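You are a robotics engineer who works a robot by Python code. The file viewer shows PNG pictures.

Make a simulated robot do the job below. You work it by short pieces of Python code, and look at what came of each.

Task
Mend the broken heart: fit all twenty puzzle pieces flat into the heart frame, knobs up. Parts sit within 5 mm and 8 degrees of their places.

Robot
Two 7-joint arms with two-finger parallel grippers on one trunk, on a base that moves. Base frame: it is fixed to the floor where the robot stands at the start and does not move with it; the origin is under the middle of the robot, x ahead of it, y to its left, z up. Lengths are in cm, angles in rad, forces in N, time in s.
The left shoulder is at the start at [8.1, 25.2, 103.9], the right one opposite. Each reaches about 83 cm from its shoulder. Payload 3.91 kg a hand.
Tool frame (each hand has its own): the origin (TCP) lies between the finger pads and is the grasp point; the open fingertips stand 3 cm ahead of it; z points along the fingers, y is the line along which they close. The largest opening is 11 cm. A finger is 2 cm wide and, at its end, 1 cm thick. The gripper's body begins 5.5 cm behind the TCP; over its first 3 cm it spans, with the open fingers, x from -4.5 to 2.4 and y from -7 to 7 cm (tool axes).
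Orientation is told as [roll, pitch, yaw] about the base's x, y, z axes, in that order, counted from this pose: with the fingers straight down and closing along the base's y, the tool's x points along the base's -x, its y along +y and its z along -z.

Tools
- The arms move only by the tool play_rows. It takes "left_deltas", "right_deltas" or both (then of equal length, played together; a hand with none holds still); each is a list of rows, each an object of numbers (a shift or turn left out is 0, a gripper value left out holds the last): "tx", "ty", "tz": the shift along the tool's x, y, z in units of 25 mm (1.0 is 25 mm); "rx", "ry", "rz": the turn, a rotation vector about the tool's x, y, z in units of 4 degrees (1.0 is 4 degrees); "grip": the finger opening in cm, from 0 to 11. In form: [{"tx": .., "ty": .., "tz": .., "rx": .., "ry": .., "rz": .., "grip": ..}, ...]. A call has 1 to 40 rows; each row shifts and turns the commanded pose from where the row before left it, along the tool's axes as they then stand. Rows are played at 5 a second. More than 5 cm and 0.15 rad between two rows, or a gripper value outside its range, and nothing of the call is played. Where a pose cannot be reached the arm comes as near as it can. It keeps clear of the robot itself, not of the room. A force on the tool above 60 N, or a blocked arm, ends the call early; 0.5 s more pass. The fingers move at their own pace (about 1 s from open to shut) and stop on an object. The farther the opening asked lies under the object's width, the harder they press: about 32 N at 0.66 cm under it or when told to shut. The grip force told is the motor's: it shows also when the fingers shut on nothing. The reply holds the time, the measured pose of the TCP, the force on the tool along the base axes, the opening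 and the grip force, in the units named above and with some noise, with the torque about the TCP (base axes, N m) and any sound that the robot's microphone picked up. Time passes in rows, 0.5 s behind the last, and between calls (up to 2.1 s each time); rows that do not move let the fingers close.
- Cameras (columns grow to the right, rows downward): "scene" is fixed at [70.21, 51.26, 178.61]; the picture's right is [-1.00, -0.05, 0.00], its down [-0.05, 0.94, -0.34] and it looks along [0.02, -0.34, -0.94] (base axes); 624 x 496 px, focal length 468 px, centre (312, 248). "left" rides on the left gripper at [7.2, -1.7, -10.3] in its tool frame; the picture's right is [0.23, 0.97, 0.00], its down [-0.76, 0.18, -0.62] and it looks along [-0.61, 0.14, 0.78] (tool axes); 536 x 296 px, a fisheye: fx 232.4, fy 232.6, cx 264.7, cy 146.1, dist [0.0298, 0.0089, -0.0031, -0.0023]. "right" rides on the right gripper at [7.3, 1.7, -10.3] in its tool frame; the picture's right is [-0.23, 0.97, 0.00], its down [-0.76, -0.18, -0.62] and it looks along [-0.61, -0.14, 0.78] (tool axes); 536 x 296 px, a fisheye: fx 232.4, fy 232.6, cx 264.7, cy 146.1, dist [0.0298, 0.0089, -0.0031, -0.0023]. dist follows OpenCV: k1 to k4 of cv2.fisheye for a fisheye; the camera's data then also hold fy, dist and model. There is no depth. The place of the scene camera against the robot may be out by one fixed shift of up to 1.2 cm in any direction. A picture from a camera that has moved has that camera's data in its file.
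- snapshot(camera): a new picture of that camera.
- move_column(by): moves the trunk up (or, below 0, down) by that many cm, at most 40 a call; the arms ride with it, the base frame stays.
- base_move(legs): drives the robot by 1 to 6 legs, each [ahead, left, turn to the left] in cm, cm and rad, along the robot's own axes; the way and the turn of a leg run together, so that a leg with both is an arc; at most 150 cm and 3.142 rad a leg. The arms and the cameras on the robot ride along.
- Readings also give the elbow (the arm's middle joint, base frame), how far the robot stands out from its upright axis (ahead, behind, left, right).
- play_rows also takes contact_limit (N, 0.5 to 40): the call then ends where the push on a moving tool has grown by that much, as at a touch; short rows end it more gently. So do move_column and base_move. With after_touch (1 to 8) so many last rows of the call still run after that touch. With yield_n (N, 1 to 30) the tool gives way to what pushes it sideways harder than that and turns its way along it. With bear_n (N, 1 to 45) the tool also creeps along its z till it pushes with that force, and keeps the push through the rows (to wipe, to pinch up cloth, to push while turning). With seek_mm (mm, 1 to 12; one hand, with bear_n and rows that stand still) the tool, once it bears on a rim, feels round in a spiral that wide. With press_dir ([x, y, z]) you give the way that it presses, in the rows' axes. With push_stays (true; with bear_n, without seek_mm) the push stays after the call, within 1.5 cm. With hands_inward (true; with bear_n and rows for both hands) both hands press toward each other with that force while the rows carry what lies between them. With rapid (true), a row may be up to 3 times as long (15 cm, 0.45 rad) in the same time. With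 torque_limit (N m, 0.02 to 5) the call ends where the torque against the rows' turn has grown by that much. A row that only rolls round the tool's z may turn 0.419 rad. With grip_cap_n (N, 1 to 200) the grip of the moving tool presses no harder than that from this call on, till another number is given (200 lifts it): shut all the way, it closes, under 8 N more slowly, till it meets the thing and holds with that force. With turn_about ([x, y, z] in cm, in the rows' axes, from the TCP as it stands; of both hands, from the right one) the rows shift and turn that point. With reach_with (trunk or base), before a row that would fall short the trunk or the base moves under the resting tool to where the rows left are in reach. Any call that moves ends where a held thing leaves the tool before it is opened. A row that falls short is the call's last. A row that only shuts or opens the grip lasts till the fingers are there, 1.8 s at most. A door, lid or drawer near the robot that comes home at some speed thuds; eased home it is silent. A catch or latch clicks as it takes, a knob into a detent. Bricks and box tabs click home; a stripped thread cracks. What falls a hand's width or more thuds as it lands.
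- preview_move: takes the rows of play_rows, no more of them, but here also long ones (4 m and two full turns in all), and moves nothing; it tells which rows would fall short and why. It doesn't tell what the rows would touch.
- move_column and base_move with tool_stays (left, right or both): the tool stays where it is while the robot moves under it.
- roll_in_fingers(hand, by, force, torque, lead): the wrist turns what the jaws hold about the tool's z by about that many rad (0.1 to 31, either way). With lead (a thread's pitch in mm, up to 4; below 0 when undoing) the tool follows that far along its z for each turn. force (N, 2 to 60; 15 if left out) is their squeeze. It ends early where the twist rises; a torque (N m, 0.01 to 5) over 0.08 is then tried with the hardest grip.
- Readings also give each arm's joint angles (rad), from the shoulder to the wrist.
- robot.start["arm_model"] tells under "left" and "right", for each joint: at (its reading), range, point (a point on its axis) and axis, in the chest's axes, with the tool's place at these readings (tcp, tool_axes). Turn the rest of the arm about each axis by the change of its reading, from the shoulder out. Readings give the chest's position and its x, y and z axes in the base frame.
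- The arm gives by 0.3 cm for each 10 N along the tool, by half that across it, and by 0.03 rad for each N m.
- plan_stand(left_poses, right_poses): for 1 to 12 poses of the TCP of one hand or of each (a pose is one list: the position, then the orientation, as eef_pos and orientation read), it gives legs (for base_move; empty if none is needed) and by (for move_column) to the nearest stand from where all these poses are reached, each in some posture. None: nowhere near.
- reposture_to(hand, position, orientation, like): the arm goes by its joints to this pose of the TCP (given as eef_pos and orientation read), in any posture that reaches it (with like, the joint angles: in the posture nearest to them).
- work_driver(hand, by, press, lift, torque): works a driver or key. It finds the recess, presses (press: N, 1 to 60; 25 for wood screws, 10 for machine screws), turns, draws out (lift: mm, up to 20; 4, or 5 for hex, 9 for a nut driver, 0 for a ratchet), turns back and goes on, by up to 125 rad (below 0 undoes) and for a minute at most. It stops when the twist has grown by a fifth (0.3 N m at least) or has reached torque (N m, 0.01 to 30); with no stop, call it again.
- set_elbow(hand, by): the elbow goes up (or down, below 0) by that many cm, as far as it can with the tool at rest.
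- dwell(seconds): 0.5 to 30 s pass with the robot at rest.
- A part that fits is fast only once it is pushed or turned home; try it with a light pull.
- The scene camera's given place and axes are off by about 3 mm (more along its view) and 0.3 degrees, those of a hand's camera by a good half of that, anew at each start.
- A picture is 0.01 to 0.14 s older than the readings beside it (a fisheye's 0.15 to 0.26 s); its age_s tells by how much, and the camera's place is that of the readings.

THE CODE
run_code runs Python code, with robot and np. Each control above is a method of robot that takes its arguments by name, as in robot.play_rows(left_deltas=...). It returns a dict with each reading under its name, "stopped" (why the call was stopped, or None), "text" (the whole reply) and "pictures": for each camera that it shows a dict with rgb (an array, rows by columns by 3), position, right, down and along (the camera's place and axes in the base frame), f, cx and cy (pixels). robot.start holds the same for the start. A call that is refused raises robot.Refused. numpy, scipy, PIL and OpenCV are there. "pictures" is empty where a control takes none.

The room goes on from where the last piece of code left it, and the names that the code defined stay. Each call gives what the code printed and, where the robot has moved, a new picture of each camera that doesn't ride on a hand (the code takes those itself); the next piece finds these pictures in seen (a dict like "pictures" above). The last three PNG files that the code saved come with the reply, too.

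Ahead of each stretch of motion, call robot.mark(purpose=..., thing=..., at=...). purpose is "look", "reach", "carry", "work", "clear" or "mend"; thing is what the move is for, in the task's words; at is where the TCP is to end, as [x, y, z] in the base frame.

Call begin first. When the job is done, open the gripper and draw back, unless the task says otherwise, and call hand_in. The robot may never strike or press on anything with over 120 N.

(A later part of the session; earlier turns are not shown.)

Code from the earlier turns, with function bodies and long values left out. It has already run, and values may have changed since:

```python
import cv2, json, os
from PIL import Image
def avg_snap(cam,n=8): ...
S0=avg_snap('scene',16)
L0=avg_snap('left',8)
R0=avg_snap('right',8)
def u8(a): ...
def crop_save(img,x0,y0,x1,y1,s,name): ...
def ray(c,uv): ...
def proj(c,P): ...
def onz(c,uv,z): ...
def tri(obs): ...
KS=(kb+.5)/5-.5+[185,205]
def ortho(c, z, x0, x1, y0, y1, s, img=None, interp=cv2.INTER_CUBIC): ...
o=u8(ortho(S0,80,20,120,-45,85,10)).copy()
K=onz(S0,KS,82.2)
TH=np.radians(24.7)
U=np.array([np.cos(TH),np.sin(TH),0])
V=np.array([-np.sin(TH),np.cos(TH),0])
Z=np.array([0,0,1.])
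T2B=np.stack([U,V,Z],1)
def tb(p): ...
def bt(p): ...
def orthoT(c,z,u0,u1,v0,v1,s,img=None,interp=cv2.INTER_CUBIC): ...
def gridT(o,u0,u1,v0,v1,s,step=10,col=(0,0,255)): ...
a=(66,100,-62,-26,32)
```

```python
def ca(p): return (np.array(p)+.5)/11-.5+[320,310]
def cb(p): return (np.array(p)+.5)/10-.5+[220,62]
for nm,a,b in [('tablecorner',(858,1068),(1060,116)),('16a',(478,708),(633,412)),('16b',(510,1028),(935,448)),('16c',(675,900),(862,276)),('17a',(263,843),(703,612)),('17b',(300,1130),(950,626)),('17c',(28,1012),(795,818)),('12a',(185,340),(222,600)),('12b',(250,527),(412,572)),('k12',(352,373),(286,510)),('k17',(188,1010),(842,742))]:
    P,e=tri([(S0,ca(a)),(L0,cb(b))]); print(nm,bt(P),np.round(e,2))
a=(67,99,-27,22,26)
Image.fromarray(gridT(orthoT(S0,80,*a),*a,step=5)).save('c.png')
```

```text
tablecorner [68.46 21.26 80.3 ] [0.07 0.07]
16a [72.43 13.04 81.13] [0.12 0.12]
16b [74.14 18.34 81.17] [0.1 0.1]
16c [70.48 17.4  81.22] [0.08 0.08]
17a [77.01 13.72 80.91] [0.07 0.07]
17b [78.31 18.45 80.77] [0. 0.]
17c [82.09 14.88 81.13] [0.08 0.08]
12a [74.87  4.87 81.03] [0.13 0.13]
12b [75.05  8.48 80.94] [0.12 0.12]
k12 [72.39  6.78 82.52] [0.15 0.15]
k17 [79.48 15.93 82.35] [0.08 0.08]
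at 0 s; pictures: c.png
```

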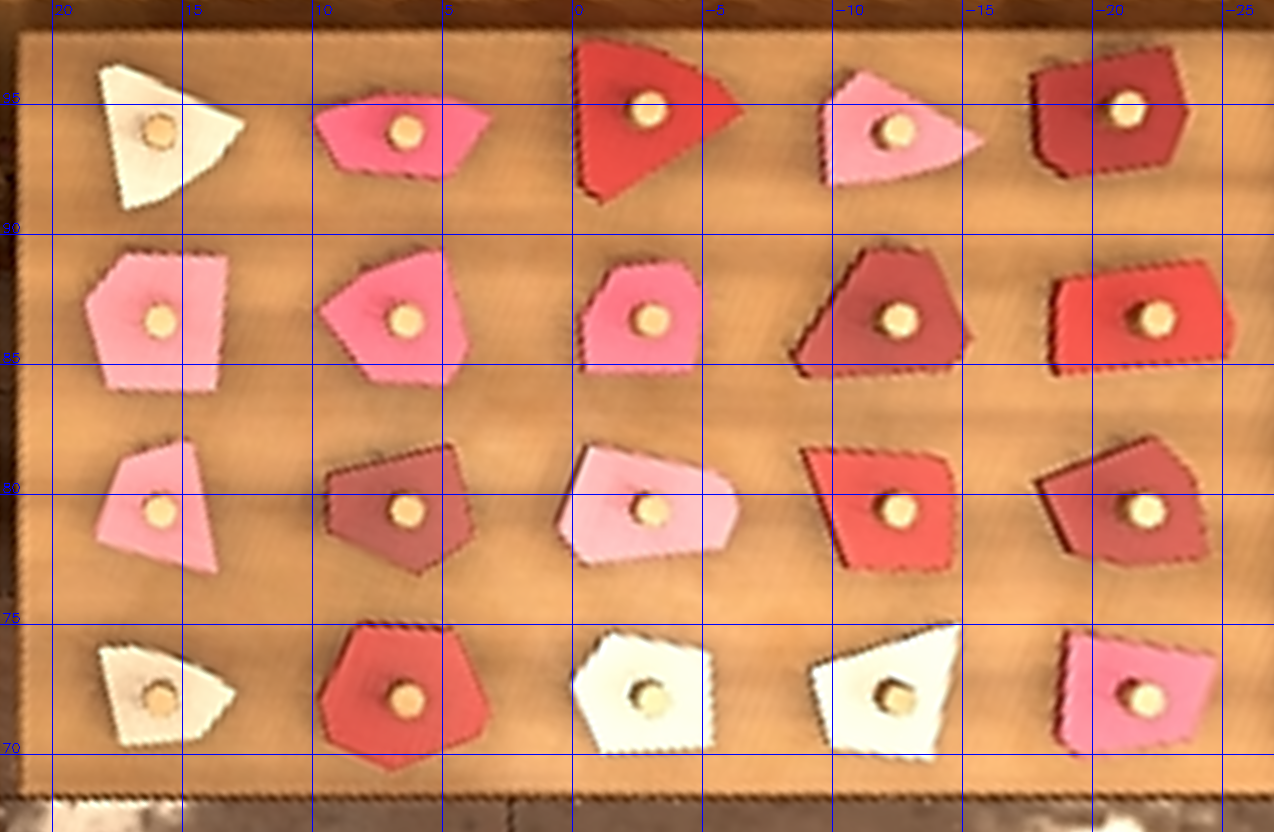

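```python
from scipy import ndimage as ndi, optimize as opt
px=dict(A=(384,248),B=(257,288),C=(408,313),D=(263,385),E=(308,417),F=(388,386),G=(481,469),H=(566,446),I=(570,327),J=(738,320),K=(765,328),L=(776,366),M=(769,411),N=(608,475),O=(813,489),P=(800,560),Q=(682,603),R=(636,581),S=(538,656),T=(434,611),U=(428,576),V=(302,514),W=(552,738),
 a=(406,148),b=(197,239),d=(137,414),v=(214,575),t=(349,711),w=(476,827),w2=(710,797),q=(731,775),p=(870,632),o=(992,463),l=(985,339),k=(828,165),j=(643,175),i=(567,220),tip=(574,922),
 a1=(330,152),a2=(260,185),b1=(150,320),d1=(152,490),p1=(960,540),l1=(960,260),l2=(900,195),k1=(735,150),i1=(490,168),o1=(996,400))
ZF=80.9
def c2t(p,z=ZF):
    P=tb([100-(p[1]+.5)/32,-26-(p[0]+.5)/32,80]); return bt(onz(S0,proj(S0,P),z)[0])[:2]
VX={k:c2t(p) for k,p in px.items()}
cells=[s.split() for s in ['a A B b a2 a1','b B D d b1','d D E V v d1','v V U T t','t T S W w','w W w2 tip','W S R Q q w2','q Q P p','p P O o p1','o O M L l o1','l L K k l2 l1','k K J j k1','j J I i','i I C A a i1','A C F E D B','E F G U V','C I H G F','I J K L M N H','N M O P Q R','G H N R S T U']]
def parea(P):
    x,y=P.T; x1,y1=np.roll(P,-1,0).T; c=x*y1-x1*y; A=c.sum()/2
    return A,np.array([((x+x1)*c).sum(),((y+y1)*c).sum()])/6/A
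CP=[]
for c in cells:
    P=np.array([VX[k] for k in c])
    if parea(P)[0]<0: P=P[::-1]
    CP.append(P)
# pieces
s=40
KT=bt(onz(S0,KS,82.4))
PO=[]; tiles=[]
for i in range(20):
    u,v=KT[i,:2]; a=(u-5,u+5,v-5,v+5,s)
    o=orthoT(S0,81.0,*a)
    lab=cv2.cvtColor(np.clip(o,0,255)/255,cv2.COLOR_RGB2Lab)
    rr,cc=np.mgrid[:400,:400]; r=np.hypot(rr-200,cc-200)/s
    fg=np.median(lab[(r>1.2)&(r<1.5)],0); bg=np.array([68,13,42.])
    w=np.array([.5 if fg[1]<15 else 0,1,1]); d=(fg-bg)*w
    t=((lab-bg)*w)@d/(d@d)
    m=(t>.5)|(r<1.3); m=ndi.binary_opening(m,iterations=2)
    l,n=ndi.label(m); m=ndi.binary_fill_holes(l==l[200,200])
    cn=max(cv2.findContours(m.astype(np.uint8),cv2.RETR_EXTERNAL,cv2.CHAIN_APPROX_NONE)[0],key=len)[:,0]
    P=np.stack([u+5-(cn[:,1]+.5)/s,v+5-(cn[:,0]+.5)/s],1)
    if parea(P)[0]<0: P=P[::-1]
    PO.append(P)
def sdist(P,X):
    # signed distance to a ccw polygon, + outside
    A=P; B=np.roll(P,-1,0); E=B-A; L2=(E**2).sum(1)
    D=X[:,None]-A[None]; t=np.clip((D*E).sum(2)/L2,0,1)
    d=np.linalg.norm(D-t[...,None]*E,axis=2).min(1)
    y=X[:,None,1]; cr=((A[:,1]>y)!=(B[:,1]>y))&(X[:,None,0]<E[:,0]*(y-A[:,1])/np.where(E[:,1]==0,1e-12,E[:,1])+A[:,0])
    return np.where(cr.sum(1)%2==1,-d,d)
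def R2(a): return np.array([[np.cos(a),-np.sin(a)],[np.sin(a),np.cos(a)]])
cost=np.zeros((20,20)); best={}
for i in range(20):
    X=PO[i][::8]-parea(PO[i])[1]
    for j in range(20):
        P=CP[j]-parea(CP[j])[1]
        angs=np.radians(np.arange(0,360,3)); e=[]
        for a in angs:
            d=sdist(P,X@R2(a).T); e.append(np.sqrt(np.mean((d+.12)**2)))
        k=np.argmin(e); cost[i,j]=e[k]; best[i,j]=(angs[k],np.array(e))
ri,cj=opt.linear_sum_assignment(cost)
M={}
for i,j in zip(ri,cj):
    c0=parea(PO[i])[1]; X=PO[i][::3]-c0; c1=parea(CP[j])[1]
    f=lambda q: sdist(CP[j],X@R2(q[2]).T+c1+q[:2])+q[3]
    r=opt.least_squares(f,[0,0,best[i,j][0],.1]); q=r.x
    th=(q[2]+np.pi)%(2*np.pi)-np.pi
    kt=(KT[i,:2]-c0)@R2(th).T+c1+q[:2]
    M[i]=dict(cell=j,th=th,src=KT[i,:2].copy(),dst=kt)
    print(i,'->',j,'cost %.3f next %.3f'%(cost[i,j],np.sort(np.delete(cost[i],j))[0]),'rot %.1f'%np.degrees(th),'gap %.3f rms %.3f'%(q[3],r.fun.std()),'src',KT[i,:2],'dst',kt,'knob-centroid',KT[i,:2]-c0,kt-c1)
```

```text
0 -> 3 cost 0.203 next 0.217 rot 144.8 gap -0.079 rms 0.039 src [ 72.44 -21.08] dst [ 81.21 -35.82] knob-centroid [ 0.03 -0.05] [0.02 0.06]
1 -> 13 cost 0.120 next 0.251 rot 155.5 gap 0.014 rms 0.050 src [ 79.55 -21.17] dst [ 92.32 -40.2 ] knob-centroid [-0.   -0.14] [0.07 0.16]
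2 -> 9 cost 0.158 next 0.353 rot -178.6 gap -0.017 rms 0.066 src [ 86.7  -21.47] dst [ 87.09 -53.05] knob-centroid [-0.02 -0.03] [0.02 0.06]
3 -> 18 cost 0.105 next 0.249 rot 11.4 gap 0.028 rms 0.050 src [ 94.56 -20.42] dst [ 84.1  -47.88] knob-centroid [ 0.02 -0.14] [ 0.05 -0.14]
4 -> 7 cost 0.110 next 0.213 rot -151.7 gap 0.017 rms 0.023 src [ 72.47 -11.78] dst [ 79.69 -49.53] knob-centroid [0.1  0.11] [-0.02 -0.15]
5 -> 5 cost 0.233 next 0.199 rot -133.9 gap -0.093 rms 0.091 src [ 79.55 -11.86] dst [ 74.33 -43.66] knob-centroid [ 0.03 -0.05] [-0.05  0.03]
6 -> 6 cost 0.119 next 0.229 rot 103.3 gap 0.009 rms 0.033 src [ 86.69 -11.92] dst [ 78.58 -45.29] knob-centroid [ 0.01 -0.15] [0.15 0.04]
7 -> 8 cost 0.193 next 0.241 rot 38.6 gap -0.066 rms 0.051 src [ 93.73 -11.77] dst [ 83.3  -53.14] knob-centroid [-0.02 -0.05] [ 0.01 -0.06]
8 -> 15 cost 0.093 next 0.199 rot -29.4 gap 0.034 rms 0.031 src [72.44 -2.6 ] dst [ 85.14 -37.56] knob-centroid [0.07 0.04] [ 0.08 -0.  ]
9 -> 17 cost 0.152 next 0.257 rot 15.9 gap -0.021 rms 0.054 src [79.54 -2.62] dst [ 87.91 -46.19] knob-centroid [ 0.03 -0.06] [ 0.03 -0.07]
10 -> 14 cost 0.168 next 0.188 rot -162.8 gap -0.042 rms 0.034 src [86.66 -2.62] dst [ 89.53 -35.82] knob-centroid [ 0.01 -0.07] [-0.02  0.07]
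11 -> 10 cost 0.120 next 0.346 rot -25.2 gap 0.030 rms 0.069 src [94.59 -2.46] dst [ 91.16 -52.57] knob-centroid [ 0.04 -0.05] [-0.02 -0.07]
12 -> 19 cost 0.124 next 0.368 rot -138.2 gap -0.001 rms 0.031 src [72.41  6.58] dst [ 82.74 -42.1 ] knob-centroid [ 0.01 -0.06] [-0.05  0.03]
13 -> 16 cost 0.146 next 0.187 rot -17.9 gap -0.021 rms 0.039 src [79.53  6.6 ] dst [ 87.94 -40.75] knob-centroid [-0.01 -0.06] [-0.02 -0.05]
14 -> 2 cost 0.158 next 0.193 rot 89.5 gap -0.026 rms 0.055 src [86.59  6.63] dst [ 85.36 -32.73] knob-centroid [-0.04 -0.04] [ 0.04 -0.05]
15 -> 0 cost 0.145 next 0.307 rot 23.7 gap -0.016 rms 0.045 src [93.73  6.62] dst [ 93.15 -35.28] knob-centroid [-0.02 -0.05] [ 0.   -0.04]
16 -> 1 cost 0.121 next 0.237 rot 89.1 gap 0.008 rms 0.043 src [72.4  15.83] dst [ 89.45 -31.85] knob-centroid [0.04 0.01] [-0.01  0.03]
17 -> 12 cost 0.192 next 0.124 rot 20.3 gap -0.059 rms 0.063 src [79.51 15.88] dst [ 91.64 -45.26] knob-centroid [0.   0.03] [0.02 0.06]
18 -> 4 cost 0.238 next 0.216 rot -127.7 gap -0.104 rms 0.070 src [86.61 15.84] dst [ 77.79 -39.86] knob-centroid [-0.02 -0.03] [-0.01  0.02]
19 -> 11 cost 0.145 next 0.262 rot 148.2 gap -0.016 rms 0.046 src [93.72 15.86] dst [ 92.99 -48.6 ] knob-centroid [0.02 0.  ] [-0.02 -0.01]
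at 0 s; pictures: none, as the robot has not moved
```

```python
a=(68,98,-59,-28,36)
o=u8(orthoT(S0,ZF,*a)).copy()
def t2px(P,a): 
    P=np.array(P); return np.stack([(a[3]-P[...,1])*a[4]-.5,(a[1]-P[...,0])*a[4]-.5],-1)
def poly(o,P,a,col,th=1,closed=True): cv2.polylines(o,[np.round(t2px(P,a)*16).astype(np.int32)],closed,col,th,cv2.LINE_AA,4)
for i,m in M.items():
    P=(PO[i]-m['src'])@R2(m['th']).T+m['dst']
    poly(o,P,a,[(255,0,0),(0,0,255),(0,140,0),(200,0,200)][i%4])
    cv2.putText(o,'%d/c%d'%(i,m['cell']),tuple(int(x) for x in t2px(m['dst'],a)-[20,0]),0,.6,(0,0,0),2)
Image.fromarray(o).save('a.png')
for i in range(20):
    res=[]
    X=PO[i][::5]-parea(PO[i])[1]
    for j in np.argsort(cost[i])[:4]:
        e=best[i,j][1]; c1=parea(CP[j])[1]
        loc=[k for k in range(120) if e[k]<=e[k-1] and e[k]<=e[(k+1)%120]]; loc=sorted(loc,key=lambda k:e[k])[:3]
        for k in loc:
            r=opt.least_squares(lambda q: sdist(CP[j],X@R2(q[2]).T+c1+q[:2])+q[3],[0,0,np.radians(3*k),.1])
            res.append((round(float(r.fun.std()),3),int(j),round(float((np.degrees(r.x[2])+180)%360-180)),round(float(r.x[3]),2)))
    print(i,M[i]['cell'],sorted(res)[:3])
```

```text
0 3 [(0.038, 3, 145, -0.08), (0.202, 17, 9, 0.02), (0.206, 18, 26, 0.09)]
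1 13 [(0.049, 13, 156, 0.01), (0.23, 19, -119, 0.21), (0.245, 18, -163, 0.04)]
2 9 [(0.067, 9, -179, -0.02), (0.204, 9, 0, -0.03), (0.254, 17, 7, -0.1)]
3 18 [(0.05, 18, 11, 0.03), (0.16, 18, -168, 0.01), (0.227, 4, 130, -0.03)]
4 7 [(0.024, 7, -152, 0.02), (0.181, 6, -94, 0.24), (0.194, 5, -35, 0.04)]
5 5 [(0.091, 5, -134, -0.09), (0.191, 13, 175, 0.07), (0.207, 4, 138, 0.07)]
6 6 [(0.033, 6, 103, 0.01), (0.21, 10, 8, 0.07), (0.262, 10, 129, 0.08)]
7 8 [(0.053, 8, 39, -0.07), (0.173, 6, -43, 0.31), (0.235, 3, 162, 0.15)]
8 15 [(0.031, 15, -30, 0.03), (0.159, 18, -158, 0.26), (0.177, 4, -47, 0.2)]
9 17 [(0.054, 17, 16, -0.02), (0.224, 9, -171, 0.02), (0.255, 9, 11, 0.02)]
10 14 [(0.032, 14, -163, -0.04), (0.177, 2, -156, 0.16), (0.179, 5, 155, 0.12)]
11 10 [(0.069, 10, -25, 0.03), (0.215, 10, -143, 0.02), (0.232, 10, 96, 0.01)]
12 19 [(0.031, 19, -138, -0.0), (0.207, 4, -69, -0.22), (0.215, 19, 74, -0.01)]
13 16 [(0.039, 16, -18, -0.02), (0.182, 13, 162, 0.16), (0.211, 3, -35, 0.03)]
14 2 [(0.055, 2, 89, -0.03), (0.185, 2, -24, -0.03), (0.193, 4, -141, 0.12)]
15 0 [(0.044, 0, 24, -0.02), (0.182, 9, 8, 0.41), (0.188, 17, -163, 0.35)]
16 1 [(0.042, 1, 89, 0.01), (0.209, 11, 146, 0.2), (0.243, 8, 32, 0.2)]
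17 12 [(0.063, 12, 20, -0.06), (0.094, 7, -56, 0.19), (0.164, 11, -37, 0.02)]
18 4 [(0.069, 4, -128, -0.1), (0.213, 19, 166, 0.09), (0.246, 18, 114, -0.06)]
19 11 [(0.046, 11, 148, -0.02), (0.161, 11, 27, -0.02), (0.188, 11, -93, -0.03)]
at 0 s; pictures: a.png
```

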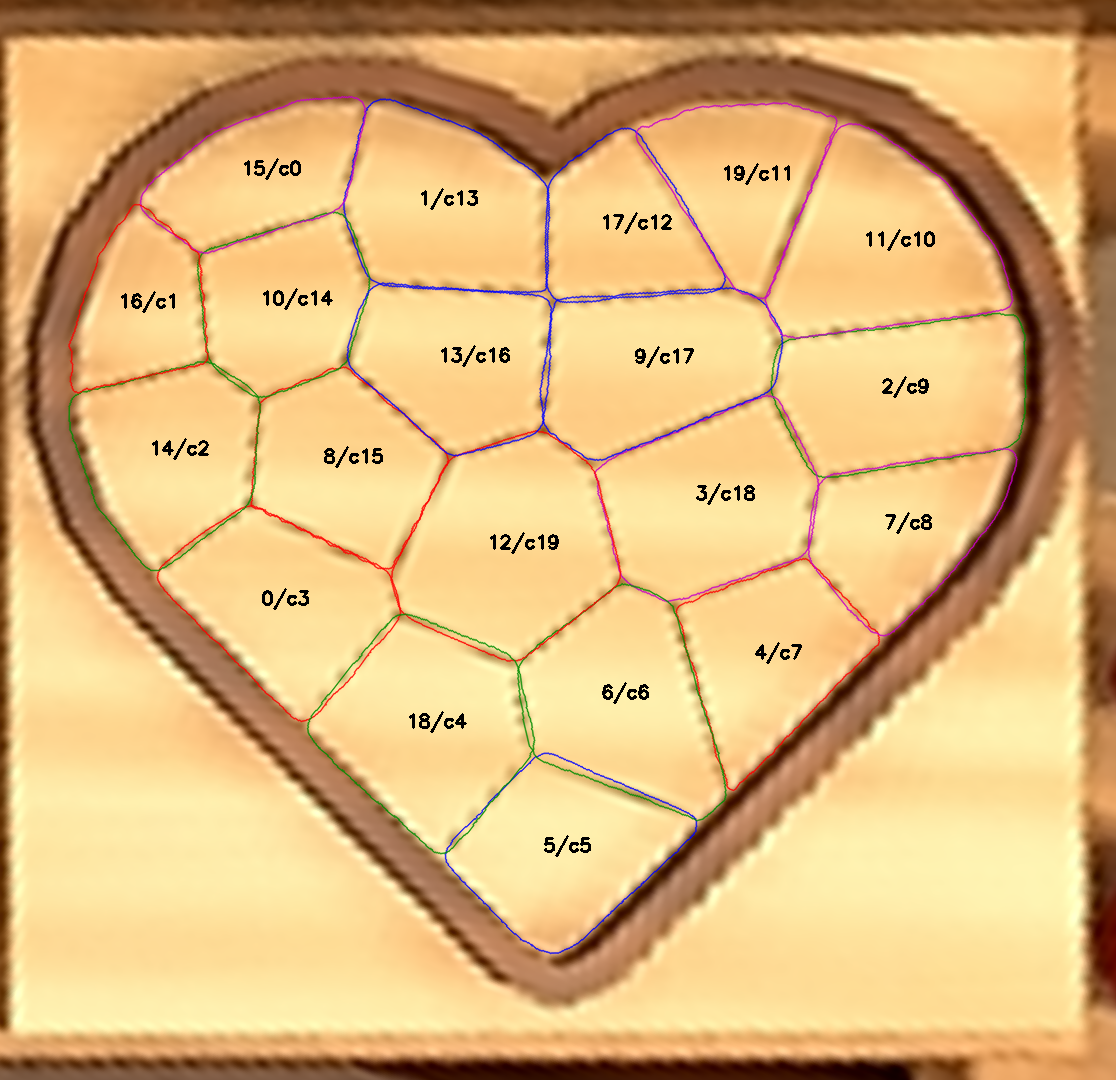

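```python
g=lambda im,k=.75: 255*(np.clip(im,0,255)/255)**k
crop_save(g(S0['rgb']),430,0,624,240,5,'a.png')
crop_save(g(S0['rgb']),430,220,624,420,6,'b.png')
crop_save(g(R0['rgb']),0,0,536,296,2.5,'c.png')
for z in [0,10,20,30,60,90,120]: print(z,onz(S0,[(510,215),(610,200),(600,270),(598,155),(600,130),(565,70)],z)[:,:2].ravel())
print([m for m in dir(robot) if not m.startswith('_')])
```

```text
0 [  -7.85  -33.27  -50.61  -42.52  -41.54  -11.06  -48.96  -64.28  -51.85  -77.31  -40.58 -109.97]
10 [  -3.48  -28.54  -43.85  -37.27  -35.28   -7.57  -42.28  -57.81  -45.02  -70.11  -34.38 -100.94]
20 [  0.89 -23.81 -37.09 -32.02 -29.03  -4.08 -35.61 -51.34 -38.18 -62.91 -28.18 -91.91]
30 [  5.26 -19.07 -30.32 -26.77 -22.77  -0.59 -28.94 -44.87 -31.35 -55.71 -21.97 -82.89]
60 [ 18.37  -4.88 -10.03 -11.02  -4.     9.88  -8.92 -25.47 -10.85 -34.12  -3.36 -55.81]
90 [ 31.48   9.32  10.27   4.73  14.77  20.34  11.09  -6.06   9.65 -12.52  15.25 -28.73]
120 [44.59 23.52 30.56 20.49 33.54 30.81 31.11 13.35 30.16  9.07 33.85 -1.65]
['Refused', 'start']
at 0 s; pictures: a.png, b.png, c.png
```

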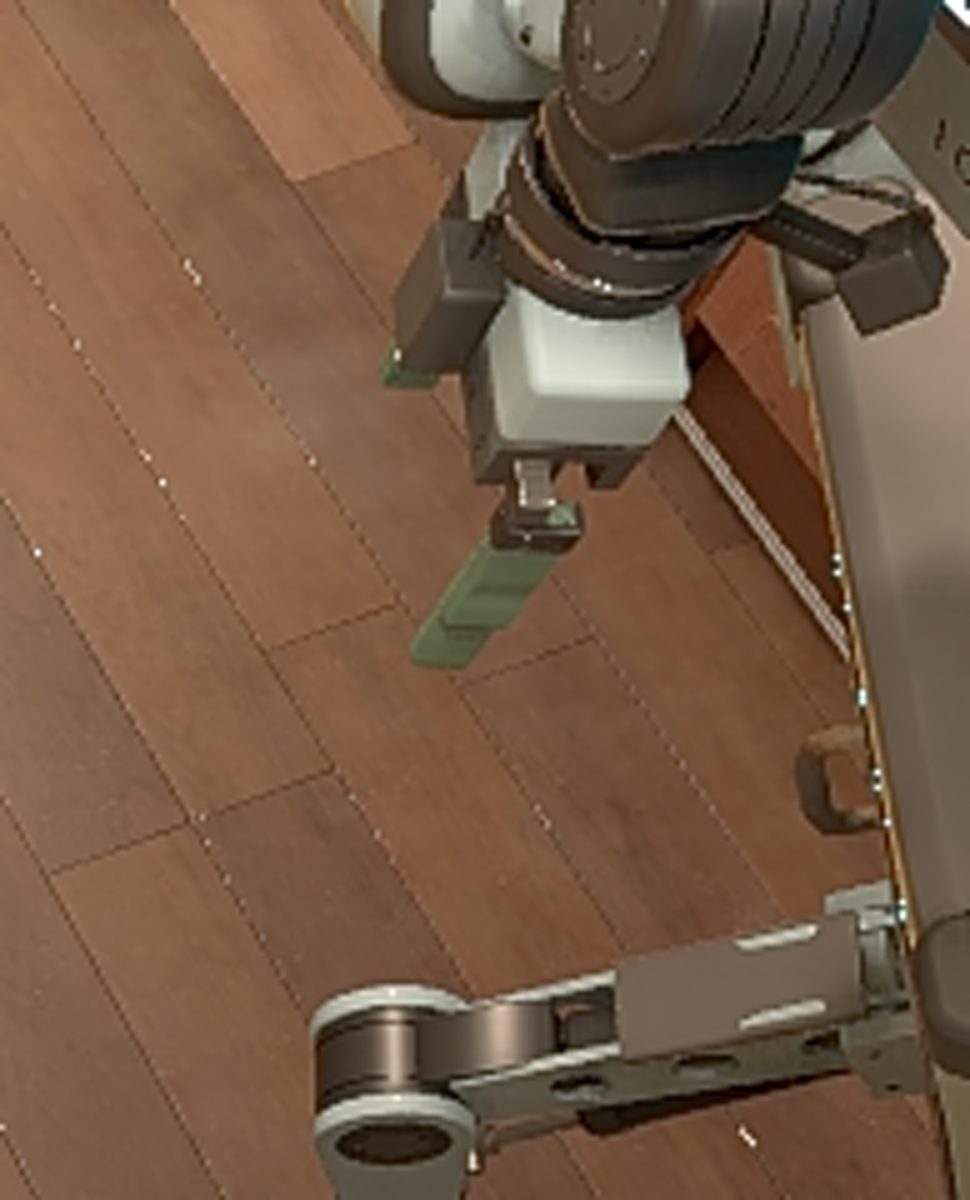

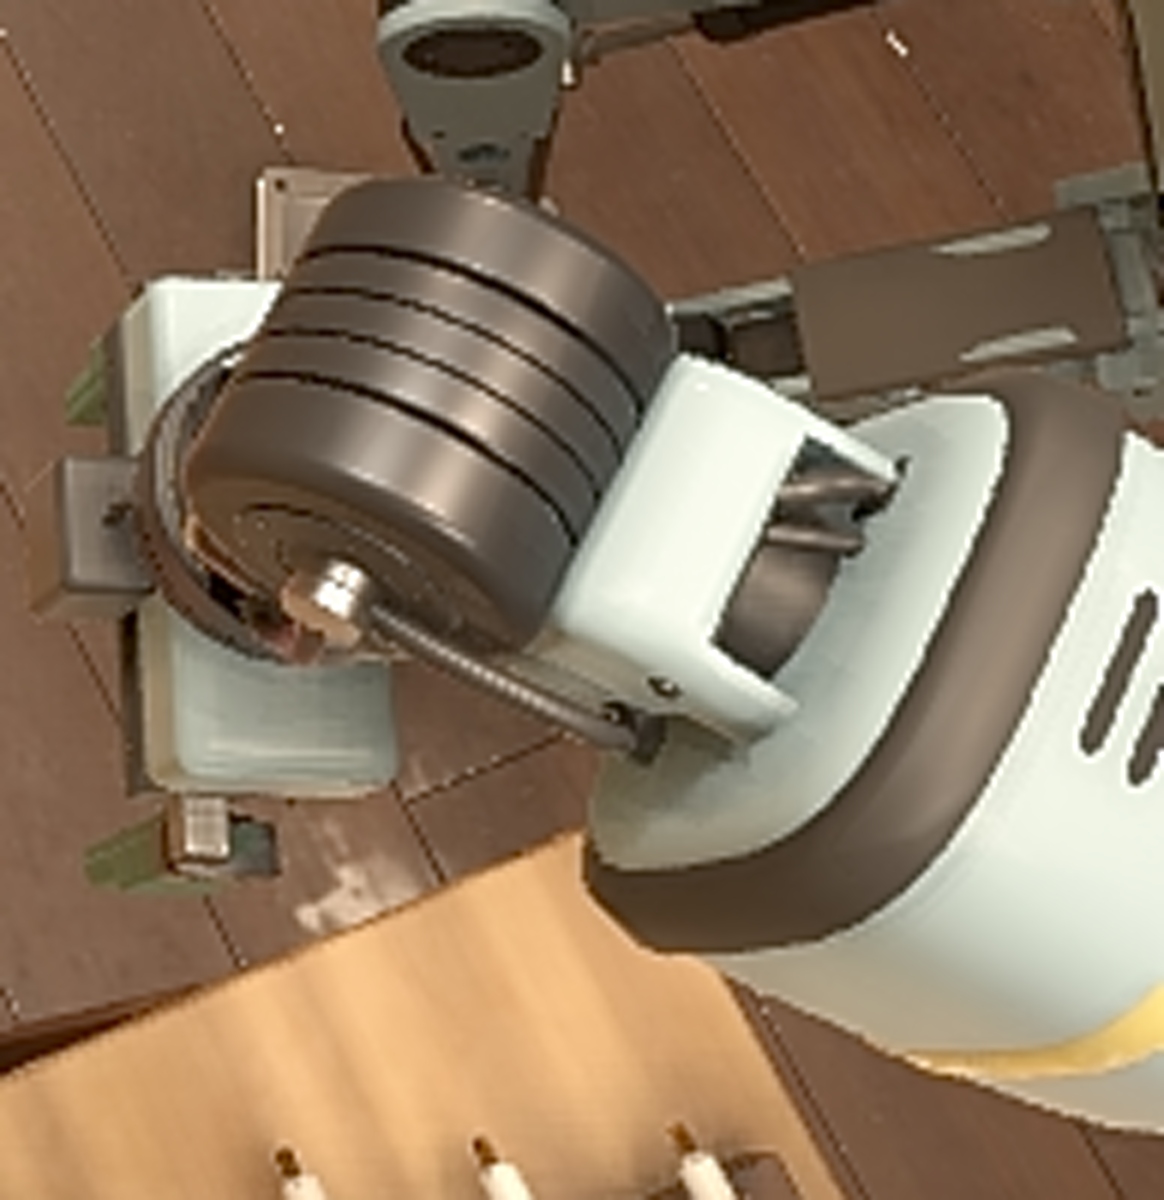

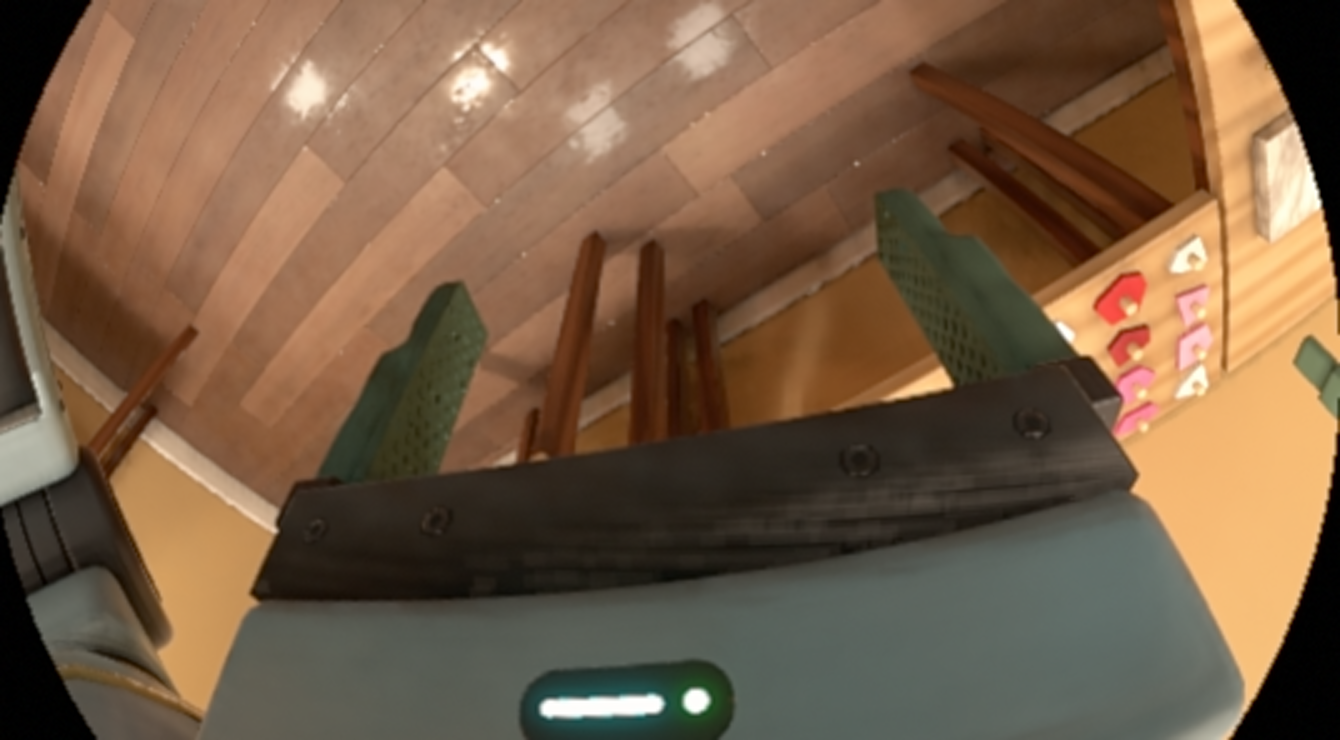

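```python
from scipy.spatial.transform import Rotation as Rot
AM=robot.start['arm_model']
R0m=np.diag([-1.,1,-1])
def o2R(o): return Rot.from_euler('xyz',o).as_matrix()@R0m
def R2o(R): return Rot.from_matrix(R@R0m.T).as_euler('xyz')
def rv(v): return Rot.from_rotvec(v).as_matrix()
def rod(a,t):
    K_=np.array([[0,-a[2],a[1]],[a[2],0,-a[0]],[-a[1],a[0],0]]); return np.eye(3)+np.sin(t)*K_+(1-np.cos(t))*K_@K_
def fk(h,q,jac=False):
    m=AM[h]; R=np.eye(3); t=np.zeros(3); pts=[]; axs=[]
    for k in range(7):
        a=np.array(m['axis'][k]); a=a/np.linalg.norm(a); p=np.array(m['point'][k])
        pts.append(R@p+t); axs.append(R@a)
        Rk=rod(a,q[k]-m['at'][k]); t=R@(p-Rk@p)+t; R=R@Rk
    P=R@np.array(m['tcp'])+t; Rt=R@np.array(m['tool_axes']).T
    return P,Rt,np.array(pts),np.array(axs)
st=robot.start
Cp=np.array(st['chest position']); CR=np.array(st['chest axes']).T
for h in ['left','right']:
    P,Rt,pts,_=fk(h,st[h+'_joint angles']); print(CR@P+Cp,(CR@Rt).round(3).tolist(),pts@CR.T+Cp)
r=robot.snapshot(camera='left'); print(r['text']); print(r.keys())
print(robot.preview_move(left_deltas=[dict(tx=4,tz=4)])['text'])
def toolR(phi,lean):
    # phi: yaw in the table frame (0: camera on the robot's side); lean>0: wrist leans to the camera's side
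    return rv([0,0,TH+phi])@rv([0,-lean,0])@R0m
poses=[list(tb([u,v,85]))+list(R2o(toolR(0,l))) for u,v,l in [(93.7,15.9,.25),(72.4,15.8,0),(91,-52.6,.2),(74.3,-43.7,0),(94.6,-20,.25),(72.4,-21,0)]]
print(np.array(poses)); r=robot.plan_stand(left_poses=[[float(x) for x in p] for p in poses]); print(r['text'])
```

```text
[ 49.22  36.28 107.31] [[-1.0, 0.001, -0.0], [0.001, 1.0, 0.0], [0.0, 0.0, -1.0]] [[  8.1   18.16 103.86]
 [  8.1   25.16 103.86]
 [ 11.3   32.79 109.44]
 [ 21.45  49.27 122.75]
 [ 31.11  46.61 125.04]
 [ 49.22  36.27 126.31]
 [ 49.22  36.27 120.81]]
[ 36.32  -4.27 110.39] [[-1.0, 0.001, 0.001], [0.001, 1.0, 0.001], [-0.001, 0.001, -1.0]] [[  8.1  -18.24 103.86]
 [  8.1  -25.24 103.86]
 [ 17.29 -27.87 106.74]
 [ 38.97 -31.48 115.03]
 [ 39.96 -22.82 120.48]
 [ 36.3   -4.28 129.39]
 [ 36.31  -4.28 123.89]]
taken
dict_keys(['stopped', 'text', 'taken', 'pictures'])
every row is in reach
[[ 78.48  53.6   85.     0.    -0.25   0.43]
 [ 59.17  44.61  85.     0.     0.     0.43]
 [104.65  -9.76  85.     0.    -0.2    0.43]
 [ 85.76  -8.65  85.     0.     0.     0.43]
 [ 94.3   21.36  85.     0.    -0.25   0.43]
 [ 74.55  11.17  85.     0.     0.     0.43]]
legs: [[45.0, -15.0, 0.0]]
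by: -20.0
at 0 s; pictures: scene
```

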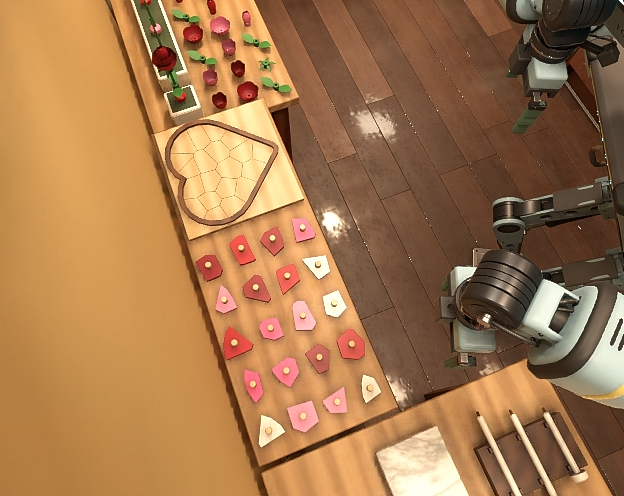

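```python
RG=np.array(AM['left']['range'])
def ik(h,P,R,q0,qpref=None,it=60):
    q=np.array(q0,float); rg=np.array(AM[h]['range'])
    for n in range(it):
        p,Rt,pts,axs=fk(h,q)
        e=np.r_[(P-p)/30,Rot.from_matrix(R@Rt.T).as_rotvec()]
        J=np.vstack([np.cross(axs,p-pts).T/30,axs.T])
        Ji=J.T@np.linalg.inv(J@J.T+1e-3*np.eye(6))
        dq=Ji@e
        if qpref is not None and n<it-10:
            x=(q-rg.mean(1))/((rg[:,1]-rg[:,0])/2); g=-.1*x**7+.05*(qpref-q)*np.array([1,1,1,0,0,0,0])
            dq+=(np.eye(7)-Ji@J)@g
        dq*=min(1,.4/np.abs(dq).max()); q=np.clip(q+dq,rg[:,0],rg[:,1])
        if np.abs(dq).max()<1e-4: break
    p,Rt,pts,axs=fk(h,q)
    return q,np.linalg.norm(P-p)+30*np.linalg.norm(Rot.from_matrix(R@Rt.T).as_rotvec()),pts
def box(x,y,z): return [(a,b,c) for a in x for b in y for c in z]
HP=np.array(box((-1.2,1.2),(-3.5,3.5),(3,-5.5))+box((-2.4,2.4),(-6.5,6.5),(-5.5,-11.5))+box((-4.5,0),(-2,2),(-5.5,-12))+box((6,10),(-4,1),(-9,-14)))
WALL=98.8
def wallclear(tipT,phi,lean):
    R=toolR(phi,lean); tcp=tb(tipT)-R@np.array([0,0,2.4])
    return min(WALL-((HP@R.T+tcp)@U).max(), WALL-(tcp+R@np.array([0,0,-19]))@U-6)
for i,m in M.items():
    out=[]
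    for lean in np.radians([0,8,12,16,20,25]):
        phis=np.radians(np.arange(-180,181,5)); c=[min(wallclear([*m['src'],81.8],p,lean),wallclear([*m['dst'],82.3],p+m['th'],lean)) for p in phis]
        c=np.array(c); ok=np.degrees(phis[c>1.5])
        out.append('%d: best %.1f@%d [%s]'%(np.degrees(lean)+.5,c.max(),np.degrees(phis[c.argmax()]),len(ok)*5))
    print(i,'rot %d'%np.degrees(m['th']),' | '.join(out))
```

```text
0 rot 144 0: best 11.6@-180 [365] | 8: best 14.2@-145 [365] | 12: best 14.8@-145 [365] | 16: best 15.1@-135 [365] | 20: best 15.4@-130 [365] | 25: best 15.1@-125 [340]
1 rot 155 0: best 0.5@-180 [0] | 8: best 3.1@-155 [80] | 12: best 3.7@-155 [90] | 16: best 4.3@-155 [100] | 20: best 4.9@-155 [110] | 25: best 4.8@-150 [120]
2 rot -178 0: best 5.2@-90 [305] | 8: best 5.2@90 [180] | 12: best 5.2@90 [155] | 16: best 5.2@90 [145] | 20: best 5.2@90 [125] | 25: best 5.2@90 [110]
3 rot 11 0: best -1.8@-35 [0] | 8: best 0.9@0 [0] | 12: best 1.5@0 [0] | 16: best 2.1@0 [45] | 20: best 2.7@0 [55] | 25: best 2.9@0 [55]
4 rot -151 0: best 13.1@-180 [365] | 8: best 15.3@130 [365] | 12: best 15.5@125 [365] | 16: best 15.6@119 [365] | 20: best 15.6@115 [365] | 25: best 15.9@115 [365]
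5 rot -133 0: best 13.3@-35 [365] | 8: best 15.7@5 [365] | 12: best 16.1@14 [365] | 16: best 16.3@25 [365] | 20: best 16.3@29 [365] | 25: best 16.2@29 [365]
6 rot 103 0: best 6.1@-35 [345] | 8: best 8.8@0 [275] | 12: best 9.4@0 [260] | 16: best 10.0@0 [255] | 20: best 10.6@0 [245] | 25: best 10.8@0 [240]
7 rot 38 0: best -0.9@-35 [0] | 8: best 1.7@0 [15] | 12: best 2.3@0 [55] | 16: best 2.9@0 [65] | 20: best 3.5@0 [75] | 25: best 3.7@0 [85]
8 rot -29 0: best 7.7@-10 [365] | 8: best 10.3@29 [310] | 12: best 10.9@29 [285] | 16: best 11.5@29 [275] | 20: best 12.1@29 [270] | 25: best 12.3@29 [255]
9 rot 15 0: best 4.9@-55 [280] | 8: best 7.5@-14 [255] | 12: best 8.1@-14 [250] | 16: best 8.7@-14 [240] | 20: best 9.3@-14 [230] | 25: best 9.5@-14 [220]
10 rot -162 0: best 3.1@125 [235] | 8: best 3.4@115 [145] | 12: best 3.7@110 [115] | 16: best 3.7@105 [105] | 20: best 4.0@105 [85] | 25: best 4.0@100 [80]
11 rot -25 0: best -1.8@-35 [0] | 8: best 0.9@0 [0] | 12: best 1.4@0 [0] | 16: best 2.1@0 [45] | 20: best 2.7@0 [55] | 25: best 2.9@0 [55]
12 rot -138 0: best 10.1@100 [365] | 8: best 12.6@140 [365] | 12: best 13.2@140 [365] | 16: best 13.6@130 [345] | 20: best 14.0@125 [310] | 25: best 13.9@125 [295]
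13 rot -17 0: best 4.9@-20 [280] | 8: best 7.4@20 [255] | 12: best 8.0@20 [245] | 16: best 8.6@20 [240] | 20: best 9.3@20 [230] | 25: best 9.4@20 [220]
14 rot 89 0: best 6.2@-35 [355] | 8: best 7.4@-35 [220] | 12: best 7.7@-35 [180] | 16: best 8.1@-35 [175] | 20: best 8.4@-35 [170] | 25: best 8.9@-40 [155]
15 rot 23 0: best -0.9@-35 [0] | 8: best 1.7@0 [10] | 12: best 2.3@0 [35] | 16: best 2.9@0 [45] | 20: best 3.3@-5 [55] | 25: best 3.3@-5 [70]
16 rot 89 0: best 3.3@-125 [255] | 8: best 6.0@-90 [240] | 12: best 6.6@-90 [220] | 16: best 7.2@-90 [215] | 20: best 7.8@-90 [210] | 25: best 8.0@-90 [205]
17 rot 20 0: best 1.2@-59 [0] | 8: best 3.8@-20 [95] | 12: best 4.4@-20 [105] | 16: best 5.0@-20 [115] | 20: best 5.6@-20 [125] | 25: best 5.8@-20 [135]
18 rot -127 0: best 6.2@-35 [350] | 8: best 8.8@0 [275] | 12: best 9.4@0 [260] | 16: best 10.0@0 [255] | 20: best 10.5@0 [245] | 25: best 10.3@10 [240]
19 rot 148 0: best -1.1@-40 [0] | 8: best -1.0@-55 [0] | 12: best -0.9@-59 [0] | 16: best -0.7@-59 [0] | 20: best -0.6@-65 [0] | 25: best -0.5@-65 [0]
at 0 s; pictures: none, as the robot has not moved
```

```python
print('rose',*[bt(x) if k==0 else x for k,x in enumerate(tri([(S0,(165,57)),(L0,(42,222))]))])
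print('small',*[bt(x) if k==0 else x for k,x in enumerate(tri([(S0,(180,97)),(L0,(60,192))]))])
PL={0:(-75,0),1:(-150,14),2:(100,0),3:(-3,18),4:(80,0),5:(65,0),6:(-45,0),7:(-12,18),8:(15,0),9:(-8,0),10:(118,0),11:(3,18),12:(75,0),13:(9,0),14:(-45,0),15:(-10,18),16:(-80,0),17:(-12,14),18:(55,0)}
for i,(p,l) in PL.items():
    m=M[i]; print(i,'%.1f %.1f'%(wallclear([*m['src'],81.8],np.radians(p),np.radians(l)),wallclear([*m['dst'],82.3],np.radians(p)+m['th'],np.radians(l))),end=' | ')
print()
def evalstand(su,sv,head,cp,bow,verbose=False):
    Rb=rv([0,0,TH+head]); C=tb([su,sv,0])+Rb@np.array(cp); CRn=Rb@rv([0,bow,0])
    rows=[]
    q0=np.array([0.9,1.0,0.3,1.2,2.0,-1.4,0.5])
    for i,(p,l) in PL.items():
        m=M[i]
        for pos,ph in ((m['src'],np.radians(p)),(m['dst'],np.radians(p)+m['th'])):
            q=np.array(st['left_joint angles'])
            for f in (0,.5,1):
                R=toolR(ph*f,np.radians(l)); P=tb([*pos,82])-R[:,2]*2.4
                q,e,pts=ik('left',CRn.T@(P-C),CRn.T@R,q,qpref=q0,it=30)
            el=bt(CRn@pts[3]+C)
            rows.append(np.r_[q,e,el])
            if verbose: print(i,q,round(e,2),el)
    rows=np.array(rows); print((su,sv,head,cp),'\n min',rows.min(0),'\n max',rows.max(0))
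evalstand(42,-42,0,[6.6,0,105],np.radians(33.6))
evalstand(48,-42,0,[-1,0,118],np.radians(12))
```

```text
rose [ 88.09 -66.9   93.38] [np.float64(0.4060405534768323), np.float64(0.40604055347683354)]
small [ 88.09 -66.61  80.14] [np.float64(0.05492498562885486), np.float64(0.05492498562885772)]
0 19.5 10.7 | 1 6.9 3.8 | 2 5.3 4.9 | 3 2.3 12.6 | 4 19.5 12.2 | 5 12.3 17.5 | 6 5.8 13.4 | 7 2.9 12.7 | 8 20.4 7.7 | 9 13.3 4.9 | 10 3.9 3.0 | 11 2.3 5.1 | 12 19.5 9.2 | 13 13.3 4.9 | 14 5.9 7.2 | 15 2.9 3.4 | 16 19.6 3.3 | 17 16.5 4.4 | 18 5.5 14.1 | 
(42, -42, 0, [6.6, 0, 105]) 
 min [-0.93  1.03  0.23  1.6   1.24 -2.   -1.57  0.   44.08 -1.18 88.79] 
 max [  0.35   2.57   1.48   2.51   2.05  -0.82   2.92  49.04  79.77  15.67 119.66]
(48, -42, 0, [-1, 0, 118]) 
 min [-1.15  0.8  -0.08  1.46  0.96 -1.8  -1.55  0.   42.16 -1.01 95.63] 
 max [  0.46   2.57   1.19   2.44   1.83  -0.46   3.    56.1   77.97  13.39 126.09]
at 0 s; pictures: none, as the robot has not moved
```

```python
evalstand(42,-42,0,[-1,0,118],np.radians(12),True)
```

```text
0 [-1.02  2.52  0.62  2.25  1.3  -0.82  0.29] 0.0 [ 70.27   1.02 124.85]
0 [-1.15  2.57  1.04  1.85  1.51 -1.05  2.73] 20.72 [ 71.95  -0.84 122.19]
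1 [-1.04  2.57  0.63  1.84 -1.11  0.8   1.37] 0.8 [ 71.13  -0.17 124.34]
1 [-1.15  2.57  1.08  1.64  1.31 -1.06  1.65] 33.83 [ 71.96  -0.9  122.3 ]
2 [-1.15  2.57  0.82  1.73  1.68 -0.92  2.82] 1.75 [ 71.84  -0.52 121.68]
2 [-1.15  2.57  1.17  1.58  1.58 -1.11  0.23] 51.18 [ 71.97  -0.99 122.56]
3 [-1.15  2.57  0.8   1.66  1.33 -0.75  1.21] 2.49 [ 71.83  -0.48 121.59]
3 [-1.15  2.57  1.14  1.89  1.13 -1.26  2.13] 44.15 [ 71.97  -0.96 122.46]
4 [-0.89  2.25  0.44  2.25  1.31 -0.81  2.69] 0.0 [ 63.74   8.22 125.23]
4 [-1.15  2.57  1.16  1.81  1.49 -1.12  0.52] 42.64 [ 71.97  -0.98 122.52]
5 [-0.92  2.38  0.49  2.01  1.57 -0.75  2.2 ] 0.01 [ 66.84   5.04 125.9 ]
5 [-1.15  2.57  1.11  2.    1.4  -1.11  0.66] 32.25 [ 71.96  -0.94 122.4 ]
6 [-1.01  2.48  0.57  1.72  1.81 -0.78  0.03] 0.0 [ 69.44   2.28 124.7 ]
6 [-1.15  2.57  1.13  1.87  1.47 -1.11  2.76] 35.46 [ 71.96  -0.95 122.44]
7 [-1.02  2.48  0.54  1.68  1.51 -0.51  0.82] 0.01 [ 69.51   2.38 124.15]
7 [-1.15  2.57  1.18  1.85  1.22 -1.38  2.52] 55.85 [ 71.97  -1.   122.59]
8 [-0.69  2.    0.24  2.15  1.39 -0.84  1.16] 0.01 [ 56.03  13.22 124.23]
8 [-1.15  2.57  1.06  1.71  1.58 -1.06  1.16] 25.7 [ 71.95  -0.87 122.25]
9 [-0.82  2.2   0.35  1.92  1.65 -0.76  0.6 ] 0.01 [ 61.86   9.56 125.58]
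9 [-1.15  2.57  1.13  1.58  1.61 -1.09  1.6 ] 41.04 [ 71.97  -0.95 122.45]
10 [-0.93  2.37  0.4   1.64  1.95 -0.74  2.57] 0.0 [ 66.61   5.45 125.44]
10 [-1.15  2.57  1.05  1.57  1.66 -1.05  0.46] 26.37 [ 71.95  -0.86 122.22]
11 [-1.    2.39  0.45  1.57  1.63 -0.5   0.82] 0.01 [ 67.48   4.93 124.1 ]
11 [-1.15  2.57  1.14  1.68  1.18 -1.02  1.44] 48.83 [ 71.97  -0.96 122.47]
12 [-0.02  1.04  0.17  1.98  1.06 -1.7   1.58] 0.0 [ 42.15  12.14 100.91]
12 [-1.15  2.57  1.1   1.76  1.54 -1.08  0.46] 31.67 [ 71.96  -0.92 122.37]
13 [-0.75  2.04  0.26  1.75  1.76 -0.81  0.55] 0.01 [ 57.55  12.5  124.27]
13 [-1.15  2.57  1.09  1.6   1.62 -1.07  1.22] 32.63 [ 71.96  -0.91 122.34]
14 [-0.94  2.23  0.38  1.47  2.04 -0.8  -0.58] 0.0 [ 63.55   8.76 123.82]
14 [-1.15  2.57  1.01  1.73  1.59 -1.03  2.1 ] 18.14 [ 71.94  -0.8  122.11]
15 [-0.99  2.24  0.4   1.4   2.1  -0.48 -0.04] 0.0 [ 64.1    8.53 122.8 ]
15 [-1.15  2.57  1.04  1.66  1.23 -1.07  1.79] 27.9 [ 71.95  -0.84 122.19]
16 [-0.06  1.07  0.32  1.73  1.09 -1.66 -1.41] 0.0 [ 41.71  12.79 102.12]
16 [-1.15  2.57  1.01  1.58  1.67 -1.03  1.34] 20.29 [ 71.94  -0.8  122.1 ]
17 [ 0.14  0.95  0.28  1.62  1.03 -1.52 -0.33] 0.0 [44.45 10.82 98.84]
17 [-1.15  2.57  1.12  1.64  1.3  -1.12  1.8 ] 41.91 [ 71.96  -0.94 122.42]
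18 [-1.    2.18  0.36  1.19  2.24 -0.86  0.81] 0.0 [ 62.67   9.82 121.93]
18 [-1.15  2.57  1.08  1.93  1.45 -1.08  0.42] 26.28 [ 71.96  -0.89 122.3 ]
(42, -42, 0, [-1, 0, 118]) 
 min [-1.15  0.95  0.17  1.19 -1.11 -1.7  -1.41  0.   41.71 -1.   98.84] 
 max [  0.14   2.57   1.18   2.25   2.24   0.8    2.82  55.85  71.97  13.22 125.9 ]
at 0 s; pictures: none, as the robot has not moved
```

```python
def evalstand(su,sv,head,cp,bow,verbose=False):
    Rb=rv([0,0,TH+head]); C=tb([su,sv,0])+Rb@np.array(cp); CRn=Rb@rv([0,bow,0])
    rows=[]
    q0=np.array([0.9,0.7,0.6,1.6,1.2,-1.5,1.0])
    for i,(p,l) in PL.items():
        m=M[i]
        for pos,ph in ((m['src'],np.radians(p)),(m['dst'],np.radians(p)+m['th'])):
            q=q0.copy()
            for f in (0,.5,1):
                R=toolR(ph*f,np.radians(l)); P=tb([*pos,82])-R[:,2]*2.4
                q,e,pts=ik('left',CRn.T@(P-C),CRn.T@R,q,qpref=q0,it=30)
            el=bt(CRn@pts[3]+C)
            rows.append(np.r_[q,e,el])
            if verbose: print(i,q,round(e,2),el)
    rows=np.array(rows); print((su,sv,head,cp),'\n min',rows.min(0),'\n max',rows.max(0))
evalstand(42,-42,0,[6.6,0,105],np.radians(33.6))
evalstand(46,-42,0,[-1,0,118],np.radians(12),True)
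evalstand(46,-47,0,[-1,0,118],np.radians(12))
```

```text
(42, -42, 0, [6.6, 0, 105]) 
 min [ -0.    -0.2   -1.39   1.46   0.6   -2.01  -1.37   0.    44.03 -26.24  85.47] 
 max [ 1.88  1.29  0.95  2.51  1.58 -1.77  2.93  5.47 81.7  15.49 95.5 ]
0 [ 0.58  0.77 -0.79  2.38  0.86 -1.92 -0.17] 0.0 [58.08  4.82 94.67]
0 [ 0.85  0.27 -0.95  1.92  0.74 -2.01  2.38] 0.2 [ 67.83 -10.31  92.32]
1 [ 0.75  0.68 -0.72  1.99  1.15 -1.91 -1.68] 0.0 [62.76  2.53 95.38]
1 [ 0.77 -0.08 -0.68  1.59  0.12 -1.9   0.8 ] 0.0 [ 66.39 -21.27  90.78]
2 [ 0.73  0.46 -0.59  1.89  0.73 -2.01  2.49] 0.18 [64.26 -3.38 92.35]
2 [ 1.02 -0.25 -0.97  1.22  0.55 -1.86 -0.31] 0.0 [ 70.97 -27.52  96.98]
3 [ 0.63  0.3  -0.37  1.83  0.34 -1.8   0.39] 0.0 [62.66 -7.96 89.45]
3 [ 0.65 -0.19 -0.9   1.7  -0.04 -1.96  1.04] 0.0 [ 62.48 -25.32  89.25]
4 [ 0.24  0.89 -0.33  2.37  0.9  -1.87  2.22] 0.0 [50.41  8.53 96.07]
4 [ 0.98 -0.05 -1.15  1.62  0.72 -1.93  0.08] 0.0 [ 70.78 -21.31  94.6 ]
5 [ 0.48  0.8  -0.43  2.15  0.9  -1.9   1.87] 0.0 [55.97  6.29 95.19]
5 [ 0.95  0.15 -1.24  1.95  0.82 -1.96  0.3 ] 0.0 [ 70.21 -14.65  93.7 ]
6 [ 0.68  0.71 -0.51  1.89  0.88 -1.9  -0.16] 0.0 [61.28  3.69 95.42]
6 [ 0.88  0.04 -1.08  1.79  0.68 -2.01  2.31] 0.23 [ 68.88 -18.12  92.41]
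7 [ 0.56  0.48 -0.22  1.84  0.55 -1.73  0.13] 0.0 [59.98 -1.95 90.64]
7 [ 0.73 -0.35 -0.96  1.45 -0.08 -1.98  1.42] 0.0 [ 63.52 -30.53  92.02]
8 [-0.06  0.99  0.07  2.27  0.99 -1.76  0.81] 0.0 [45.09 11.11 99.31]
8 [ 0.91  0.19 -0.93  1.75  0.72 -1.98  0.83] 0.0 [ 69.64 -12.81  93.38]
9 [ 0.31  0.96 -0.19  2.06  0.99 -1.79  0.37] 0.0 [51.86 10.05 98.32]
9 [ 0.93 -0.11 -0.86  1.43  0.5  -1.96  1.11] 0.0 [ 70.05 -22.76  94.19]
10 [ 0.53  0.67 -0.15  1.8   0.76 -1.97  2.34] 0.0 [58.07  3.62 93.58]
10 [ 0.93  0.17 -0.84  1.61  0.68 -1.95  0.15] 0.0 [ 70.46 -13.41  94.08]
11 [ 0.54  0.52 -0.05  1.74  0.51 -1.71  0.18] 0.0 [59.29 -0.32 91.26]
11 [ 0.83 -0.24 -0.82  1.4   0.16 -1.71  0.51] 0.0 [ 67.   -26.89  92.83]
12 [-0.13  0.84  0.4   2.09  0.94 -1.85  1.46] 0.0 [42.4   8.74 96.53]
12 [ 0.95  0.12 -1.05  1.73  0.75 -1.95  0.11] 0.0 [ 70.59 -15.32  94.02]
13 [ 0.17  0.97  0.08  1.88  1.   -1.78  0.37] 0.0 [49.29 10.69 98.74]
13 [ 0.93  0.05 -0.87  1.57  0.61 -1.97  0.83] 0.0 [ 70.29 -17.36  93.68]
14 [ 0.52  0.88 -0.14  1.64  0.91 -1.81 -0.64] 0.0 [56.28  8.56 97.93]
14 [ 0.85  0.29 -0.84  1.83  0.72 -2.    1.77] 0.0 [68.02 -9.55 92.68]
15 [ 0.53  0.63  0.12  1.57  0.68 -1.65 -0.26] 0.0 [58.14  3.04 93.13]
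15 [ 0.69 -0.04 -0.59  1.69  0.   -1.9   0.81] 0.0 [ 64.55 -19.77  89.33]
16 [-0.14  0.89  0.54  1.83  0.97 -1.8  -1.51] 0.0 [42.57  9.97 98.08]
16 [ 0.88  0.24 -0.77  1.68  0.66 -1.98  1.02] 0.0 [ 69.1  -10.97  93.26]
17 [ 0.1   0.73  0.54  1.74  0.86 -1.72 -0.47] 0.0 [46.81  6.6  93.73]
17 [ 0.8  -0.18 -0.74  1.48  0.08 -1.88  0.92] 0.0 [ 66.84 -24.82  91.96]
18 [ 0.56  0.78  0.13  1.38  0.69 -1.86  0.72] 0.0 [57.82  6.93 96.73]
18 [ 0.93  0.24 -1.14  1.95  0.82 -1.96  0.1 ] 0.0 [ 69.74 -11.69  93.69]
(46, -42, 0, [-1, 0, 118]) 
 min [ -0.14  -0.35  -1.24   1.22  -0.08  -2.01  -1.68   0.    42.4  -30.53  89.25] 
 max [ 1.02  0.99  0.54  2.38  1.15 -1.65  2.49  0.23 70.97 11.11 99.31]
(46, -47, 0, [-1, 0, 118]) 
 min [ -0.14  -0.28  -1.19   1.18  -0.18  -2.01  -1.79   0.    42.64 -33.05  87.9 ] 
 max [ 0.99  0.98  0.59  2.39  1.17 -1.64  2.39  0.98 71.32  5.79 99.01]
at 0 s; pictures: none, as the robot has not moved
```

```python
robot.mark(purpose='reach',thing='puzzle pieces',at=[49.2,36.3,124.3])
r=robot.move_column(by=17); print(r['text']); last=r
```

```text
time_s: 2.6
left_eef_pos: [49.32, 36.33, 124.13]
left_orientation: [-0.001, 0.002, 0.0]
left_contact_force: [-0.3, 0.7, -0.1]
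left_moment: [-0.01, 0.0, 0.03]
left_grip_width: 11.0
left_grasp_force: 0.0
left_joint angles: [-0.272, 2.417, 0.653, 1.461, 2.26, -1.548, 0.389]
left_elbow: [19.8, 45.75, 142.18]
right_eef_pos: [36.36, -4.15, 127.41]
right_orientation: [0.0, 0.002, -0.002]
right_contact_force: [0.0, -0.2, 0.1]
right_moment: [-0.02, -0.01, 0.02]
right_grip_width: 10.99
right_grasp_force: 0.1
right_joint angles: [2.168, 0.274, -1.134, 1.73, -1.169, 2.011, -1.529]
right_elbow: [34.41, -31.68, 132.15]
trunk travel left (down, up): [-47.0, 4.4]
robot x, y, heading: [-0.24, -0.31, -0.002]
stands out: [54.1, 28.0, 53.8, 38.4]
chest position: [1.8, -0.08, 122.02]
chest axes: [[0.9546, 0.0, -0.2979], [0.0, 1.0, -0.0001], [0.2979, 0.0001, 0.9546]]
at 3 s; pictures: scene
```

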